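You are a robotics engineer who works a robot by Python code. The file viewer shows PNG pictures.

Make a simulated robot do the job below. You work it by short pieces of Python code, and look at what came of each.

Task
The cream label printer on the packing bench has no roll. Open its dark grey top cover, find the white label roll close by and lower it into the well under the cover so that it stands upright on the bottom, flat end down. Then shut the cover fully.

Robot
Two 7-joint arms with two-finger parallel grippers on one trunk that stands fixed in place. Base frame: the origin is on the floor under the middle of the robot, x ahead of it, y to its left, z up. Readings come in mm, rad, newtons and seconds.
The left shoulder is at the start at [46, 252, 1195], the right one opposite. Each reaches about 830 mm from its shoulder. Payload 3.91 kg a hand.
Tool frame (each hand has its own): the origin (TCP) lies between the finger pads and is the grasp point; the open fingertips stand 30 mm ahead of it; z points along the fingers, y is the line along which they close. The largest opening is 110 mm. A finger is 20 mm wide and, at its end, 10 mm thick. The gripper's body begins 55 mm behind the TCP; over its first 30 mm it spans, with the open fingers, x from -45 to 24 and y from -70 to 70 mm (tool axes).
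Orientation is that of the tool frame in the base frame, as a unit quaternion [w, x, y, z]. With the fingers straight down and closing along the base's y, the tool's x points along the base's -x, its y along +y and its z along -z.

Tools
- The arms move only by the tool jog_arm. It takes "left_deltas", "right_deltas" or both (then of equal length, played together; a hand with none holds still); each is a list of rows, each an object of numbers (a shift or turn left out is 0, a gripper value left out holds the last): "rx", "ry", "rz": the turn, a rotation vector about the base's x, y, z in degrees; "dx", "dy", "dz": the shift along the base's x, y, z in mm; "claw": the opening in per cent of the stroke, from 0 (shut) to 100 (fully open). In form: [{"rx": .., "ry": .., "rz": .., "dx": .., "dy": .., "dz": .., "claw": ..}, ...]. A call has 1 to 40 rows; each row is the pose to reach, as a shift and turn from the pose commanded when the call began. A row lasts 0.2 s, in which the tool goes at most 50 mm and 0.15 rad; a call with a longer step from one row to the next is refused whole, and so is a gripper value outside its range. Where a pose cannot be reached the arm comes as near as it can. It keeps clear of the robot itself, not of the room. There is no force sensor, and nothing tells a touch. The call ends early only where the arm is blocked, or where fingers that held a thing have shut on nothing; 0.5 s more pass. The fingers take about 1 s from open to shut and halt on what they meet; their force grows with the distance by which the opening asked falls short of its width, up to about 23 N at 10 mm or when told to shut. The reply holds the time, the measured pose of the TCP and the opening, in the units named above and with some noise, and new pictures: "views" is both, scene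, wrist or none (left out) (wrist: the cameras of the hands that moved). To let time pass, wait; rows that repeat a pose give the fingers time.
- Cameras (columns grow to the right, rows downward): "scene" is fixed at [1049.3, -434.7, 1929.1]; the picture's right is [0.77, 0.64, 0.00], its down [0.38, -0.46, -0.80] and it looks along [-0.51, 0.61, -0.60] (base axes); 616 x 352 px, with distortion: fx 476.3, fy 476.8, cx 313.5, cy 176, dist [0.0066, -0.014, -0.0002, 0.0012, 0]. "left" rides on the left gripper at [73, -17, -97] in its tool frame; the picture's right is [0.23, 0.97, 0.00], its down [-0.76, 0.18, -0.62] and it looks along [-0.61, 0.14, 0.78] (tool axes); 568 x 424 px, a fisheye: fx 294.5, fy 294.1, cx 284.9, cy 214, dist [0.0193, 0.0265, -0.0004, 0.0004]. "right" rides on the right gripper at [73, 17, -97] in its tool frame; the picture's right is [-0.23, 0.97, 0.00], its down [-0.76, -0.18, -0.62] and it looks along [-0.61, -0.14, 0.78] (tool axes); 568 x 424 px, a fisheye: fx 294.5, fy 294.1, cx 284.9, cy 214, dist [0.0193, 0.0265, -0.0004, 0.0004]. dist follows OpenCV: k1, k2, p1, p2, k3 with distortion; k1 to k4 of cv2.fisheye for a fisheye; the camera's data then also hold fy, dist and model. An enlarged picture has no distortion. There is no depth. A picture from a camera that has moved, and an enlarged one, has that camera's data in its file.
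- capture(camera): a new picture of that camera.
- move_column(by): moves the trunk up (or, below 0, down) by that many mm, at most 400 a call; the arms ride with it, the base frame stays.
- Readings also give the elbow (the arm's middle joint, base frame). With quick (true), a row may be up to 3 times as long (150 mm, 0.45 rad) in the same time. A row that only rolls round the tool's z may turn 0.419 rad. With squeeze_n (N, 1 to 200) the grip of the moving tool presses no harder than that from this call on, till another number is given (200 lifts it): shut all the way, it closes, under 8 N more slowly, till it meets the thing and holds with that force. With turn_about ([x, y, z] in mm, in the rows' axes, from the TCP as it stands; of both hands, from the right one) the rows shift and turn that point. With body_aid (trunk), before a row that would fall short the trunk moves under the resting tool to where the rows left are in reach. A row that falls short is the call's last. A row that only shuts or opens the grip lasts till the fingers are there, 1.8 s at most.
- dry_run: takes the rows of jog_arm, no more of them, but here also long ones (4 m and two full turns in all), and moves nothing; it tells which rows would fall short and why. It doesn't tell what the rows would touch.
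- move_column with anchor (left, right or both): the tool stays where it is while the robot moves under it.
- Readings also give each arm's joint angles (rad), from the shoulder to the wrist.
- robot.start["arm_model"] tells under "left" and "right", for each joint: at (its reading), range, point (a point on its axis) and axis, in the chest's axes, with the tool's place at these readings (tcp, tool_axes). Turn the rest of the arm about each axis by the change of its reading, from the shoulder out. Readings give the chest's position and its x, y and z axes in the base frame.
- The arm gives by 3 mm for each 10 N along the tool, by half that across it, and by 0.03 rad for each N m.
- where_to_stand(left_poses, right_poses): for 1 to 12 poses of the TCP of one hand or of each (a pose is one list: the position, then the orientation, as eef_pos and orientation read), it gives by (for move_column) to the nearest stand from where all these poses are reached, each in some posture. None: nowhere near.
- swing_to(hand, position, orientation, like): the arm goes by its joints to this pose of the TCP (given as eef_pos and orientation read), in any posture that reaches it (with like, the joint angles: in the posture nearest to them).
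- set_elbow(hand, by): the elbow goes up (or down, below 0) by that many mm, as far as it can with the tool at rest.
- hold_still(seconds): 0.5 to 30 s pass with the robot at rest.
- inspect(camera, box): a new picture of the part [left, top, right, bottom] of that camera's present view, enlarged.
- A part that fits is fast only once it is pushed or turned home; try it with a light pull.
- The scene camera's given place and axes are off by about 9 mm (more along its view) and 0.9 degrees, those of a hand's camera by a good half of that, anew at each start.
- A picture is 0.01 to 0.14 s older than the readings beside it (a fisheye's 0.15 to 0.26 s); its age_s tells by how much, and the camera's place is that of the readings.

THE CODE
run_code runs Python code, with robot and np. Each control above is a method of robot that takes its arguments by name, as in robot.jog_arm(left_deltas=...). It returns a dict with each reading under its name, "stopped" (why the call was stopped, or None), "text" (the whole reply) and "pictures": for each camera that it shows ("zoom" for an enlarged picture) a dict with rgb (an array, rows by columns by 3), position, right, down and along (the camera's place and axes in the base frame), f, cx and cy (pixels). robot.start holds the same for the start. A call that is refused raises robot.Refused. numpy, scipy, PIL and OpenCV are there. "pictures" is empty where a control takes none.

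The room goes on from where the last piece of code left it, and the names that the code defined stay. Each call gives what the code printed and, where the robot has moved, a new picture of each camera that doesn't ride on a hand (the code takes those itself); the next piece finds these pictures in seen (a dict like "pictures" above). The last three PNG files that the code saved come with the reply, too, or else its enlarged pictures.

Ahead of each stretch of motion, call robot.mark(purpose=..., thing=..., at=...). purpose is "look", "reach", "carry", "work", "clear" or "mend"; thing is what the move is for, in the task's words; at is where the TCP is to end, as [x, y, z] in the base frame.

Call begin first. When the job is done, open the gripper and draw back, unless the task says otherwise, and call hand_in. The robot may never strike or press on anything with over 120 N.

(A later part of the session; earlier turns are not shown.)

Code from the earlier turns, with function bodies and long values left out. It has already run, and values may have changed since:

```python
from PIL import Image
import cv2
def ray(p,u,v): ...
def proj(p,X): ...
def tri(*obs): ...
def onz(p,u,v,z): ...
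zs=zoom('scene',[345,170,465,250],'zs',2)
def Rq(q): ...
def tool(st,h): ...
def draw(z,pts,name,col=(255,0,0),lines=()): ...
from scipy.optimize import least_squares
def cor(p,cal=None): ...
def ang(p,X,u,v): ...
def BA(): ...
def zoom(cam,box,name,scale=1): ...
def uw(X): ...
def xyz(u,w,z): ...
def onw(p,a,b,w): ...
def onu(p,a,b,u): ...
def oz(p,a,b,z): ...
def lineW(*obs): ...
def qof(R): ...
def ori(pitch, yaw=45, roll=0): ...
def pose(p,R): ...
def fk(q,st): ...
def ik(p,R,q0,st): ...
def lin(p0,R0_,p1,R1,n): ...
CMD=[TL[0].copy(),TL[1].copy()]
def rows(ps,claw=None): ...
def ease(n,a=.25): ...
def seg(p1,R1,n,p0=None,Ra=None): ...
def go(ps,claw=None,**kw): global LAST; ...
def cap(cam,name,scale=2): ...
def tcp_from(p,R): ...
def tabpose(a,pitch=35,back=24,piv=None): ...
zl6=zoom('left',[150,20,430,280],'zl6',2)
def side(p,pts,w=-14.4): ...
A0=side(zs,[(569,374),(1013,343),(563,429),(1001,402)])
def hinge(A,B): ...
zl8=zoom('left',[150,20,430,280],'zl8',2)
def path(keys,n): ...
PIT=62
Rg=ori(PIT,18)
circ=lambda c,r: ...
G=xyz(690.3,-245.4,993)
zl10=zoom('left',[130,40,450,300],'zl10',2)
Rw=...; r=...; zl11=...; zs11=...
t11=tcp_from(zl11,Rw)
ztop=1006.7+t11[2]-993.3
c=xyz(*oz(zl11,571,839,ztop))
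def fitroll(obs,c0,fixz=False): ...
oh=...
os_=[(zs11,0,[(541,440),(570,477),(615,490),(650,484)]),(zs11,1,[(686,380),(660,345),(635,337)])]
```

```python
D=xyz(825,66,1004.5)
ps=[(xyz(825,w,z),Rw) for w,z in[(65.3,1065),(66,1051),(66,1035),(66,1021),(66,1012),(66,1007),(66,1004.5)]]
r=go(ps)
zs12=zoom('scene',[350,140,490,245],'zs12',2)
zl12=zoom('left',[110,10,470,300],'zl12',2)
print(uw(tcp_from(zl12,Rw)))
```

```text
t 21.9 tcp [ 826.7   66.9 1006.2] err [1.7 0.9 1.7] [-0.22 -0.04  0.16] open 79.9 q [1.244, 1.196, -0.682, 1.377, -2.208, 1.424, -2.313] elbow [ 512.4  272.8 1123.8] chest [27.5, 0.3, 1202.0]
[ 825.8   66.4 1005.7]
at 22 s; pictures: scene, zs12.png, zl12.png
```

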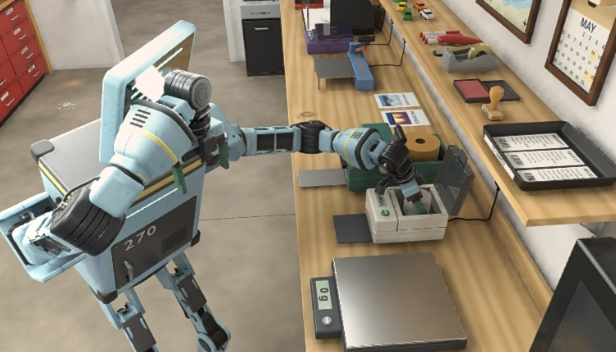

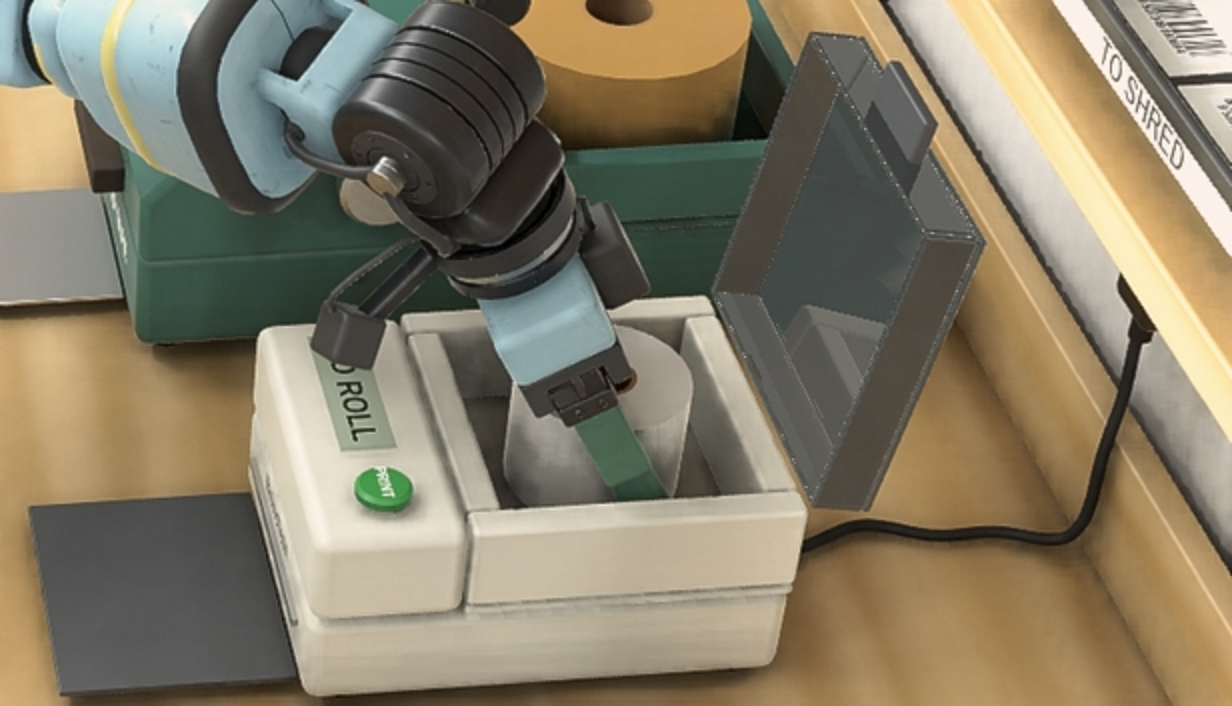

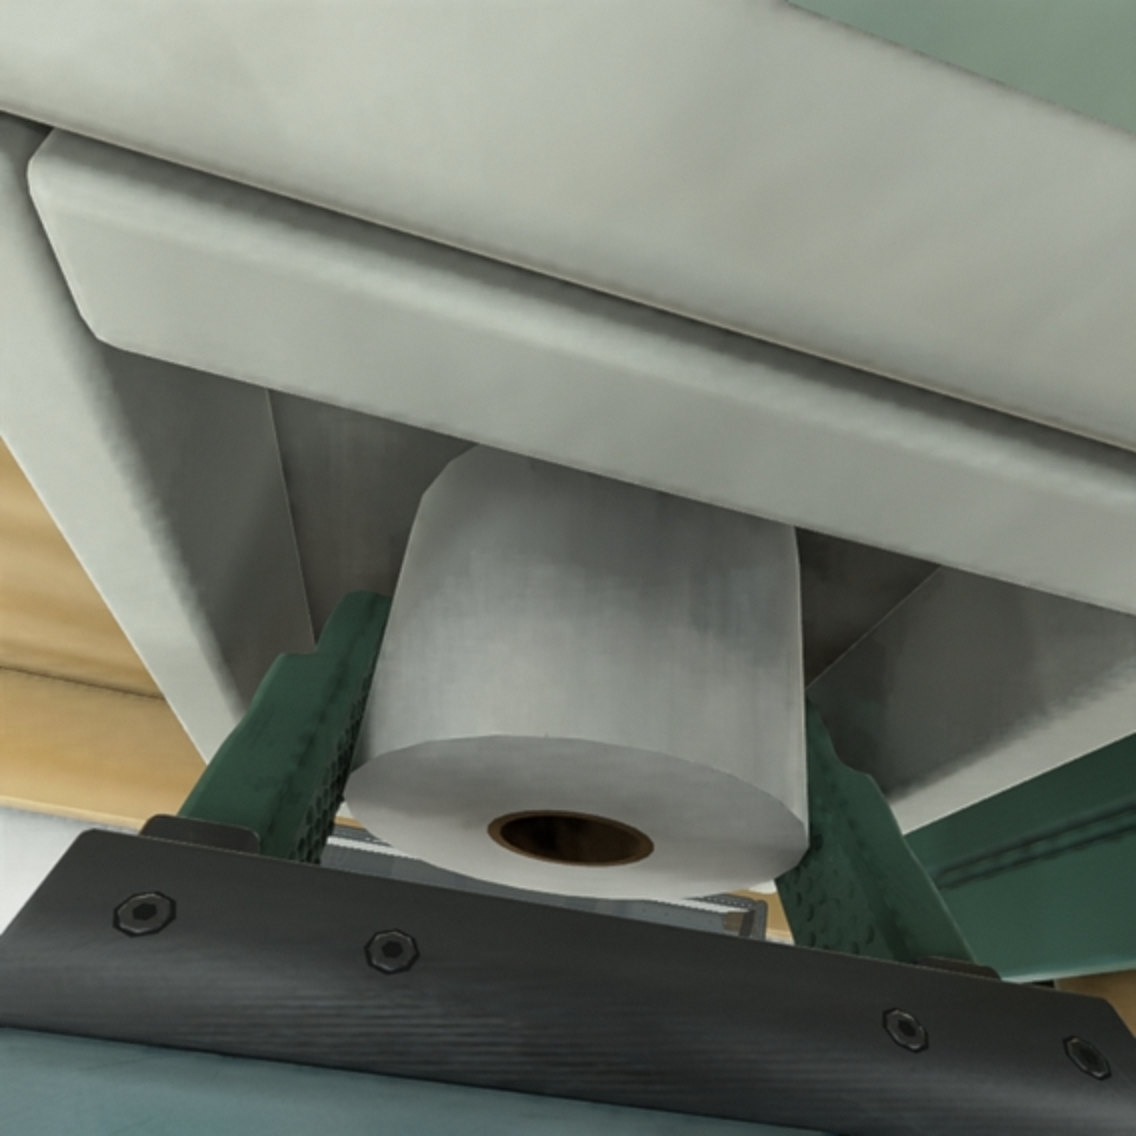

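```python
for z in (955,958,961,964): print(z,[oz(zl12,a,b,z) for a,b in[(269,392),(313,640),(940,568),(808,688)]],[oz(zl11,a,b,z) for a,b in[(375,80),(980,272)]])
print([oz(zl12,a,b,1005) for a,b in[(100,340),(0,437),(205,758),(905,833),(1136,728)]])
A3=side(zs12,[(985,241),(867,510),(923,233),(812,506)]);print(A3,hinge(A0,A3))
print('tab',onw(zs12,936,122,39.5),onw(zs12,923,120,39.5),onw(zs12,897,60,89),onw(zs12,886,60,89))
print('tab hand',[onw(zl8,a,b,w) for a,b,w in[(439,700,39.5),(748,766,89.3)]])
```

```text
955 [array([807.8,  -0.4, 955. ]), array([888.1,  -1.1, 955. ]), array([808.9, 134.6, 955. ]), array([859.3, 134.7, 955. ])] [array([788.5,   3.9, 955. ]), array([788.5, 137.2, 955. ])]
958 [array([805.1,   0.8, 958. ]), array([883. ,   0.1, 958. ]), array([806.1, 131.9, 958. ]), array([855.2, 132.2, 958. ])] [array([787.2,   4.5, 958. ]), array([787.1, 135.6, 958. ])]
961 [array([802.5,   2.1, 961. ]), array([878.1,   1.4, 961. ]), array([803.4, 129.4, 961. ]), array([851.1, 129.5, 961. ])] [array([785.8,   5.2, 961. ]), array([785.7, 133.9, 961. ])]
964 [array([799.7,   3.3, 964. ]), array([873.1,   2.7, 964. ]), array([800.7, 126.8, 964. ]), array([846.9, 126.9, 964. ])] [array([784.5,   5.8, 964. ]), array([784.4, 132.3, 964. ])]
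[array([ 761.9,    5.7, 1005. ]), array([ 777.5,  -10.1, 1005. ]), array([ 863.6,   -9.5, 1005. ]), array([ 832.3,  138.8, 1005. ]), array([ 782.3,  138.5, 1005. ])]
[[ 952.5 1148. ]
 [ 926.7 1002.3]
 [ 925.  1154.2]
 [ 901.2 1006.7]] (np.float64(99.96199038073132), array([ 900.979, 1006.028]), np.float64(1.943879773763379))
tab [ 946.    39.5 1171.9] [ 940.1   39.5 1173.4] [ 945.8   89.  1171.3] [ 940.8   89.  1171.7]
tab hand [array([ 545.6,   39.5, 1200.4]), array([ 938.3,   89.3, 1170.5])]
at 22 s; pictures: none, as the robot has not moved
```

```python
HNG=np.array([901.5,1006.])
D2=xyz(825,66,1002.2)
r=go([(D2,Rw),(D2,Rw)],[None,83])
zl13=zoom('left',[110,10,470,300],'zl13',2)
if not r['stopped'] and r['left_gripper_width']>86:
    gp,gR=tabpose(99.7)
    robot.mark(purpose='reach',thing='top cover of the label printer',at=list(map(float,gp)))
    ps=path([(xyz(818,66,1070),Rw),(xyz(838,65,1155),ori(46)),(xyz(888,64.6,1194),ori(36)),(gp,gR)],13)
    print([tuple(map(float,uw(p+30*R[:,2]))) for p,R in ps])
    print(robot.dry_run(left_deltas=rows(ps))['text'])
    r=go(ps,[83]*5+[79,75,71,67,64,64,64,64])
    zs14=zoom('scene',[335,105,505,245],'zs14',2)
    zl14=zoom('left',[150,20,430,280],'zl14',2)
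```

```text
t 22.7 tcp [ 825.1   66.7 1003.7] err [0.1 0.7 1.5] [-0.22 -0.04  0.16] open 91.8 q [1.239, 1.197, -0.684, 1.381, -2.206, 1.419, -2.309] elbow [ 512.4  272.8 1123.8] chest [27.4, 0.2, 1202.0]
[(837.5, 66.0, 982.6), (835.0, 66.0, 997.0), (832.8, 66.0, 1018.8), (832.1, 66.0, 1043.0), (836.0, 65.9, 1069.4), (843.3, 65.5, 1096.2), (852.8, 65.1, 1121.0), (864.5, 64.9, 1142.3), (884.8, 64.7, 1163.3), (908.7, 64.6, 1175.9), (928.4, 64.6, 1173.6), (942.0, 64.6, 1167.1), (948.5, 64.6, 1162.8)]
every row is in reach
t 25.7 tcp [ 925.2   66.5 1181.1] err [1.3 1.9 1.1] [-0.03  0.08  0.06] open 70.1 q [1.616, 1.07, -0.696, 1.133, -2.569, 1.253, -2.508] elbow [ 533.4  223.4 1161.4] chest [27.4, 0.3, 1202.0]
at 26 s; pictures: scene, zl13.png, zs14.png, zl14.png
```

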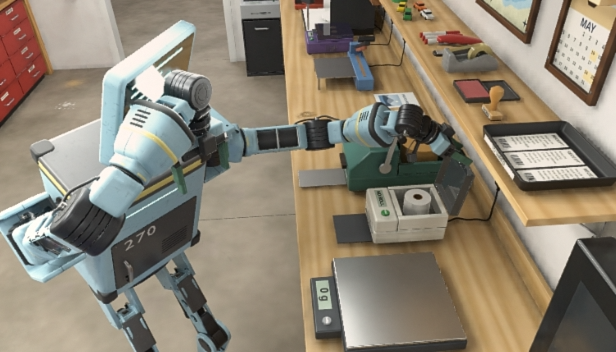

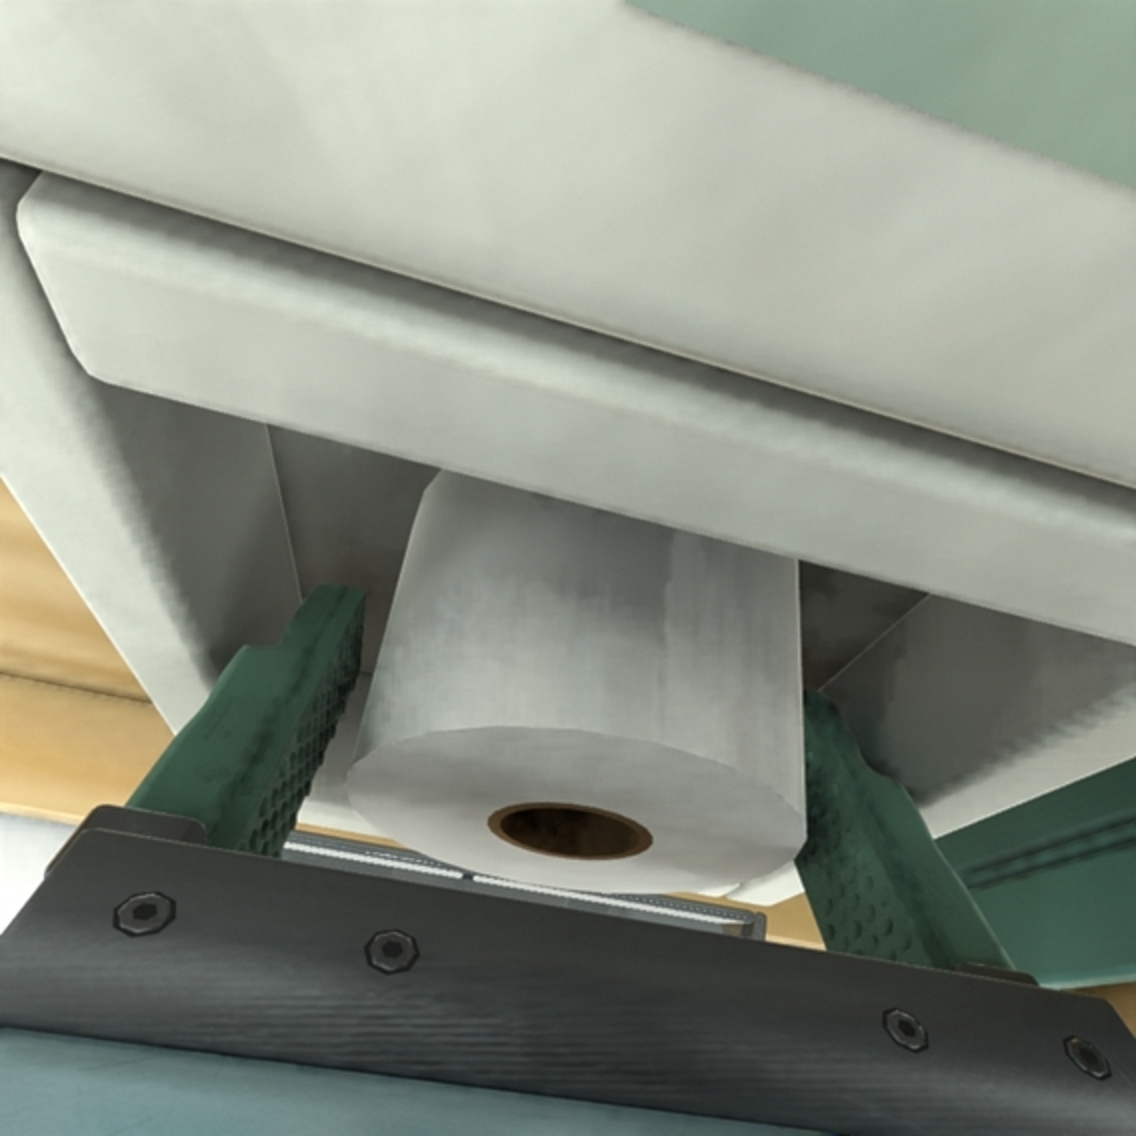

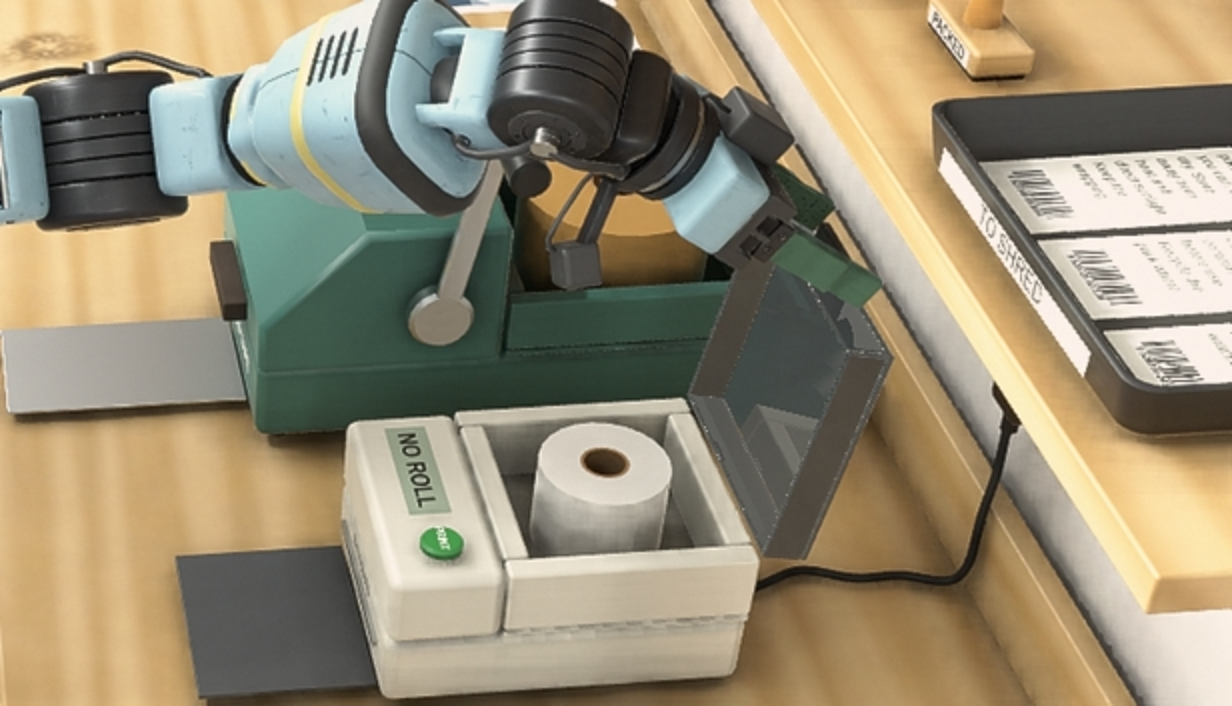

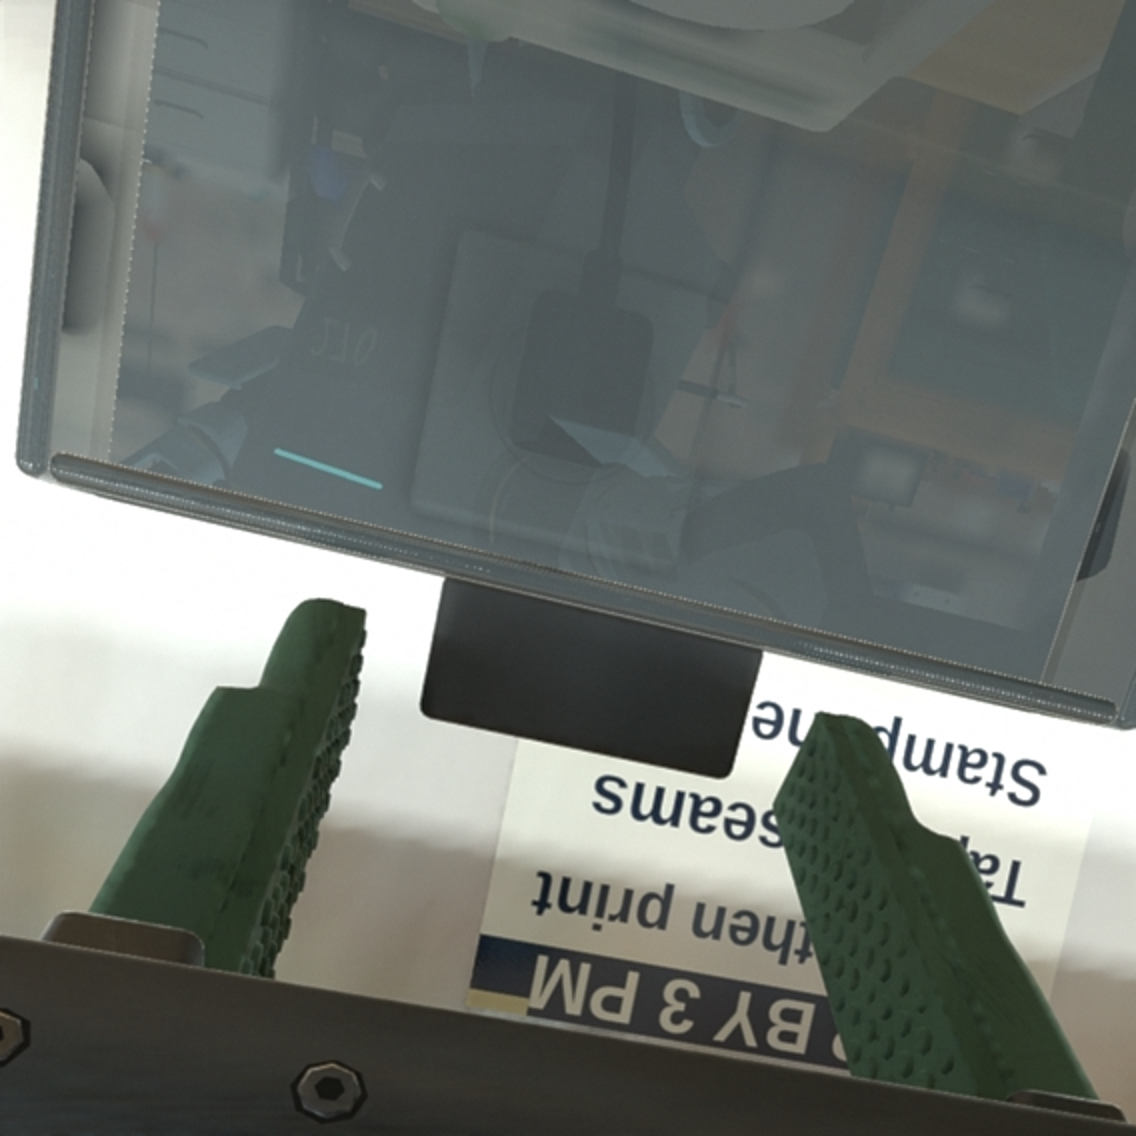

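```python
robot.mark(purpose='work',thing='top cover of the label printer',at=list(map(float,tabpose(-.6)[0])))
WC=64.2
angs=[99.7,97,92,85,77,68,59,50,41,32,24,17,11,6,2.5,0.5,-0.6]
ps=[tabpose(a) for a in angs]
print(robot.dry_run(left_deltas=rows(ps))['text'])
r=go(ps,0,squeeze_n=9)
zs15=zoom('scene',[345,160,465,240],'zs15',2)
zl15=zoom('left',[170,90,410,300],'zl15',2)
```

```text
every row is in reach
t 30.6 tcp [ 717.7   65.3 1036.3] err [1.  1.1 3.8] [ 0.23 -0.15  0.05] open 49.7 q [0.997, 1.552, -0.801, 2.131, -2.642, 1.33, -1.585] elbow [ 466.1  357.9 1183. ] chest [27.2, 0.0, 1202.0]
at 31 s; pictures: scene, zs15.png, zl15.png
```

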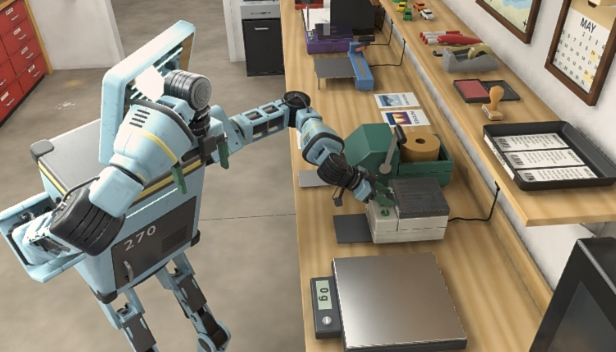

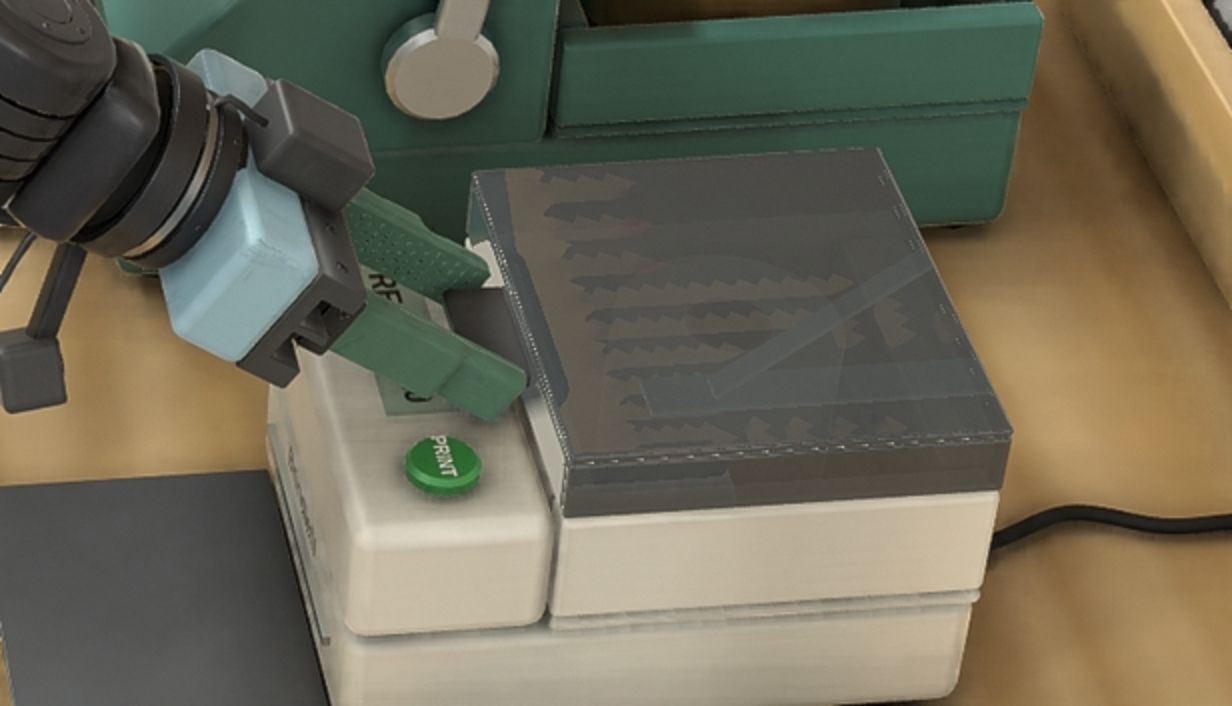

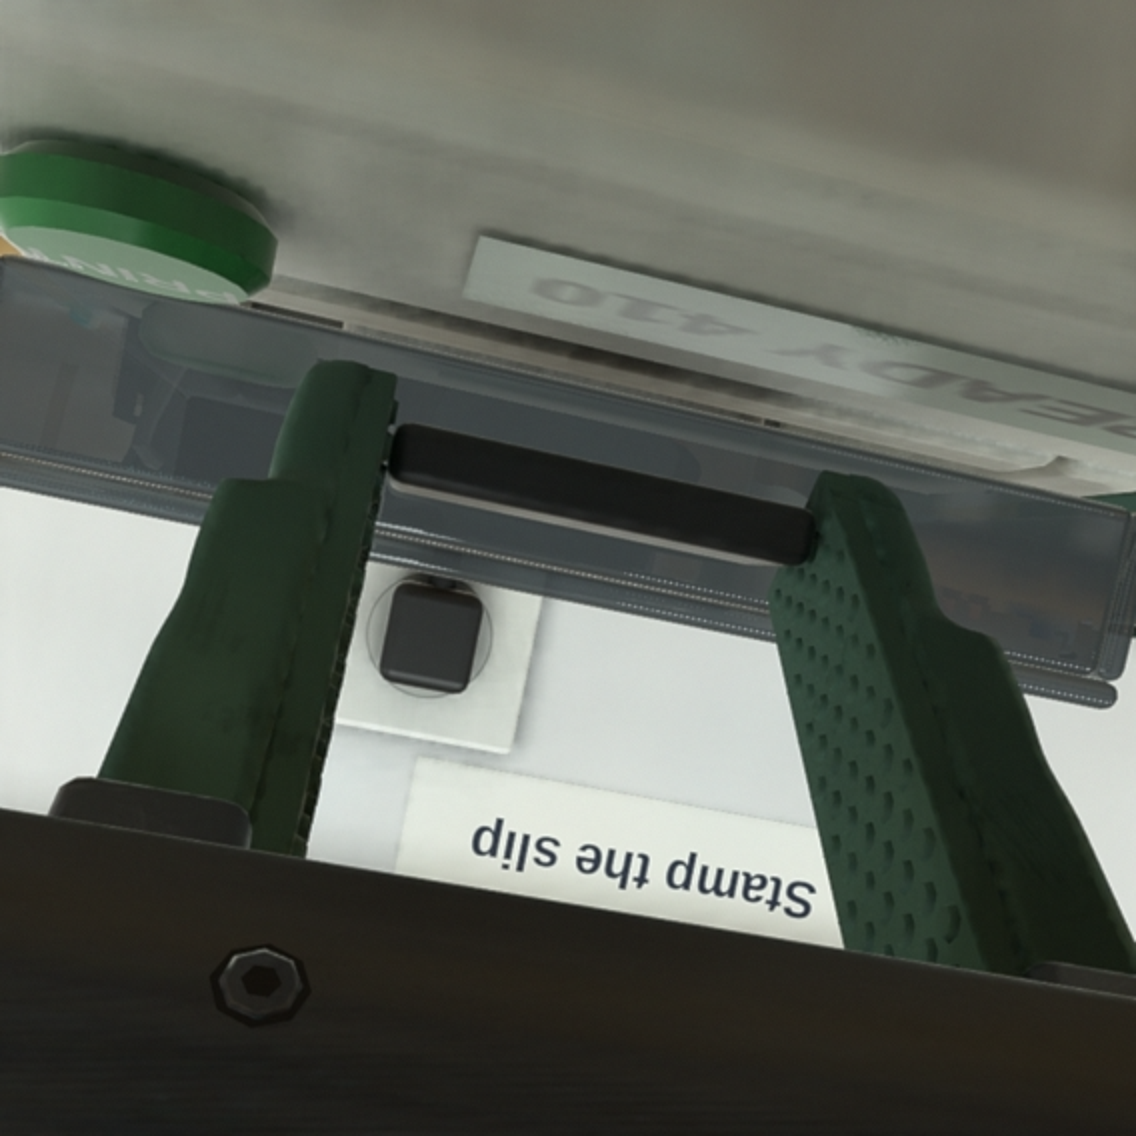

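```python
E=xyz(630,64,1150)
robot.mark(purpose='clear',thing='top cover of the label printer',at=list(map(float,E)))
ps=[tuple(CMD)]+seg(E,CMD[1],6)
print(robot.dry_run(left_deltas=rows(ps))['text'])
r=go(ps,[56,58,66,76,86,95,100])
zs16=zoom('scene',[345,170,465,250],'zs16',2)
d=cv2.addWeighted(zs['rgb'],.5,zs16['rgb'],.5,0);Image.fromarray(d).save('d1.png')
sc=cap('scene','sc_end')
```

```text
every row is in reach
t 32.7 tcp [ 631.2   63.6 1150. ] err [ 1.2 -0.4  0. ] [-0.27 -0.01 -0.18] open 110.0 q [1.161, 1.627, -0.574, 2.419, -2.334, 1.669, -1.649] elbow [ 458.1  374.2 1215.8] chest [27.4, 0.2, 1201.9]
at 33 s; pictures: scene, zs16.png, d1.png, sc_end.png
```

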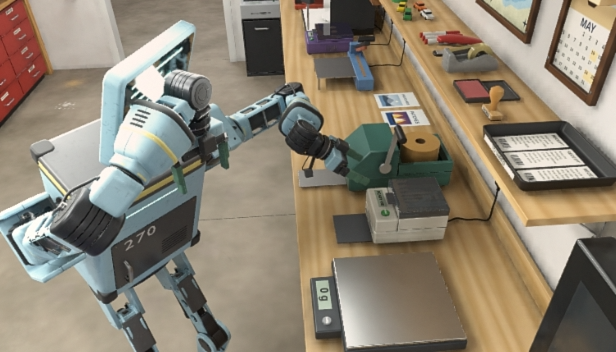

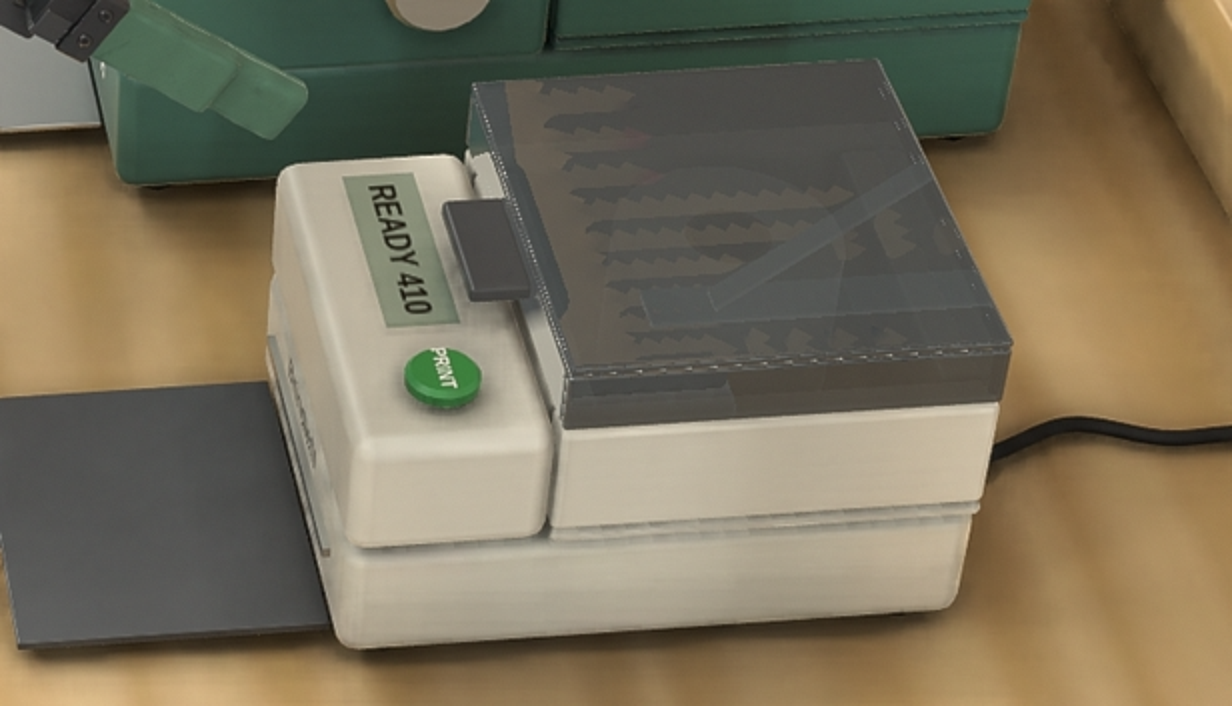

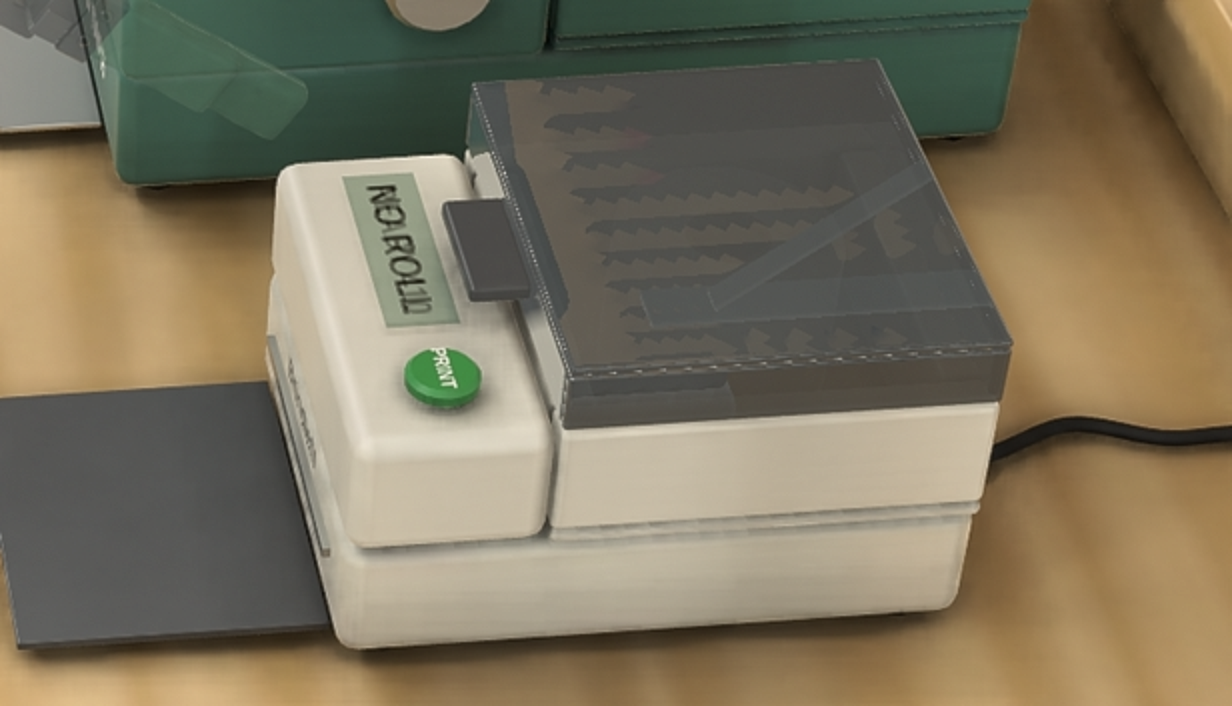

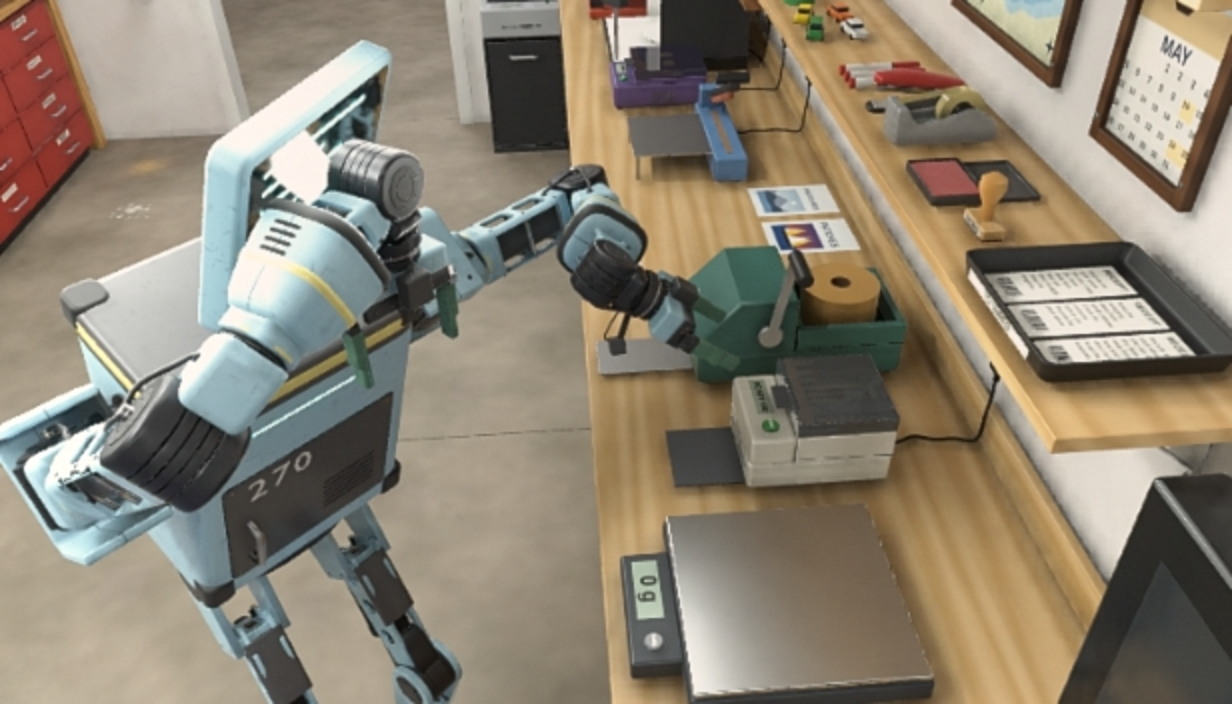

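Request:
hand_in()

```text
Handed in.
```

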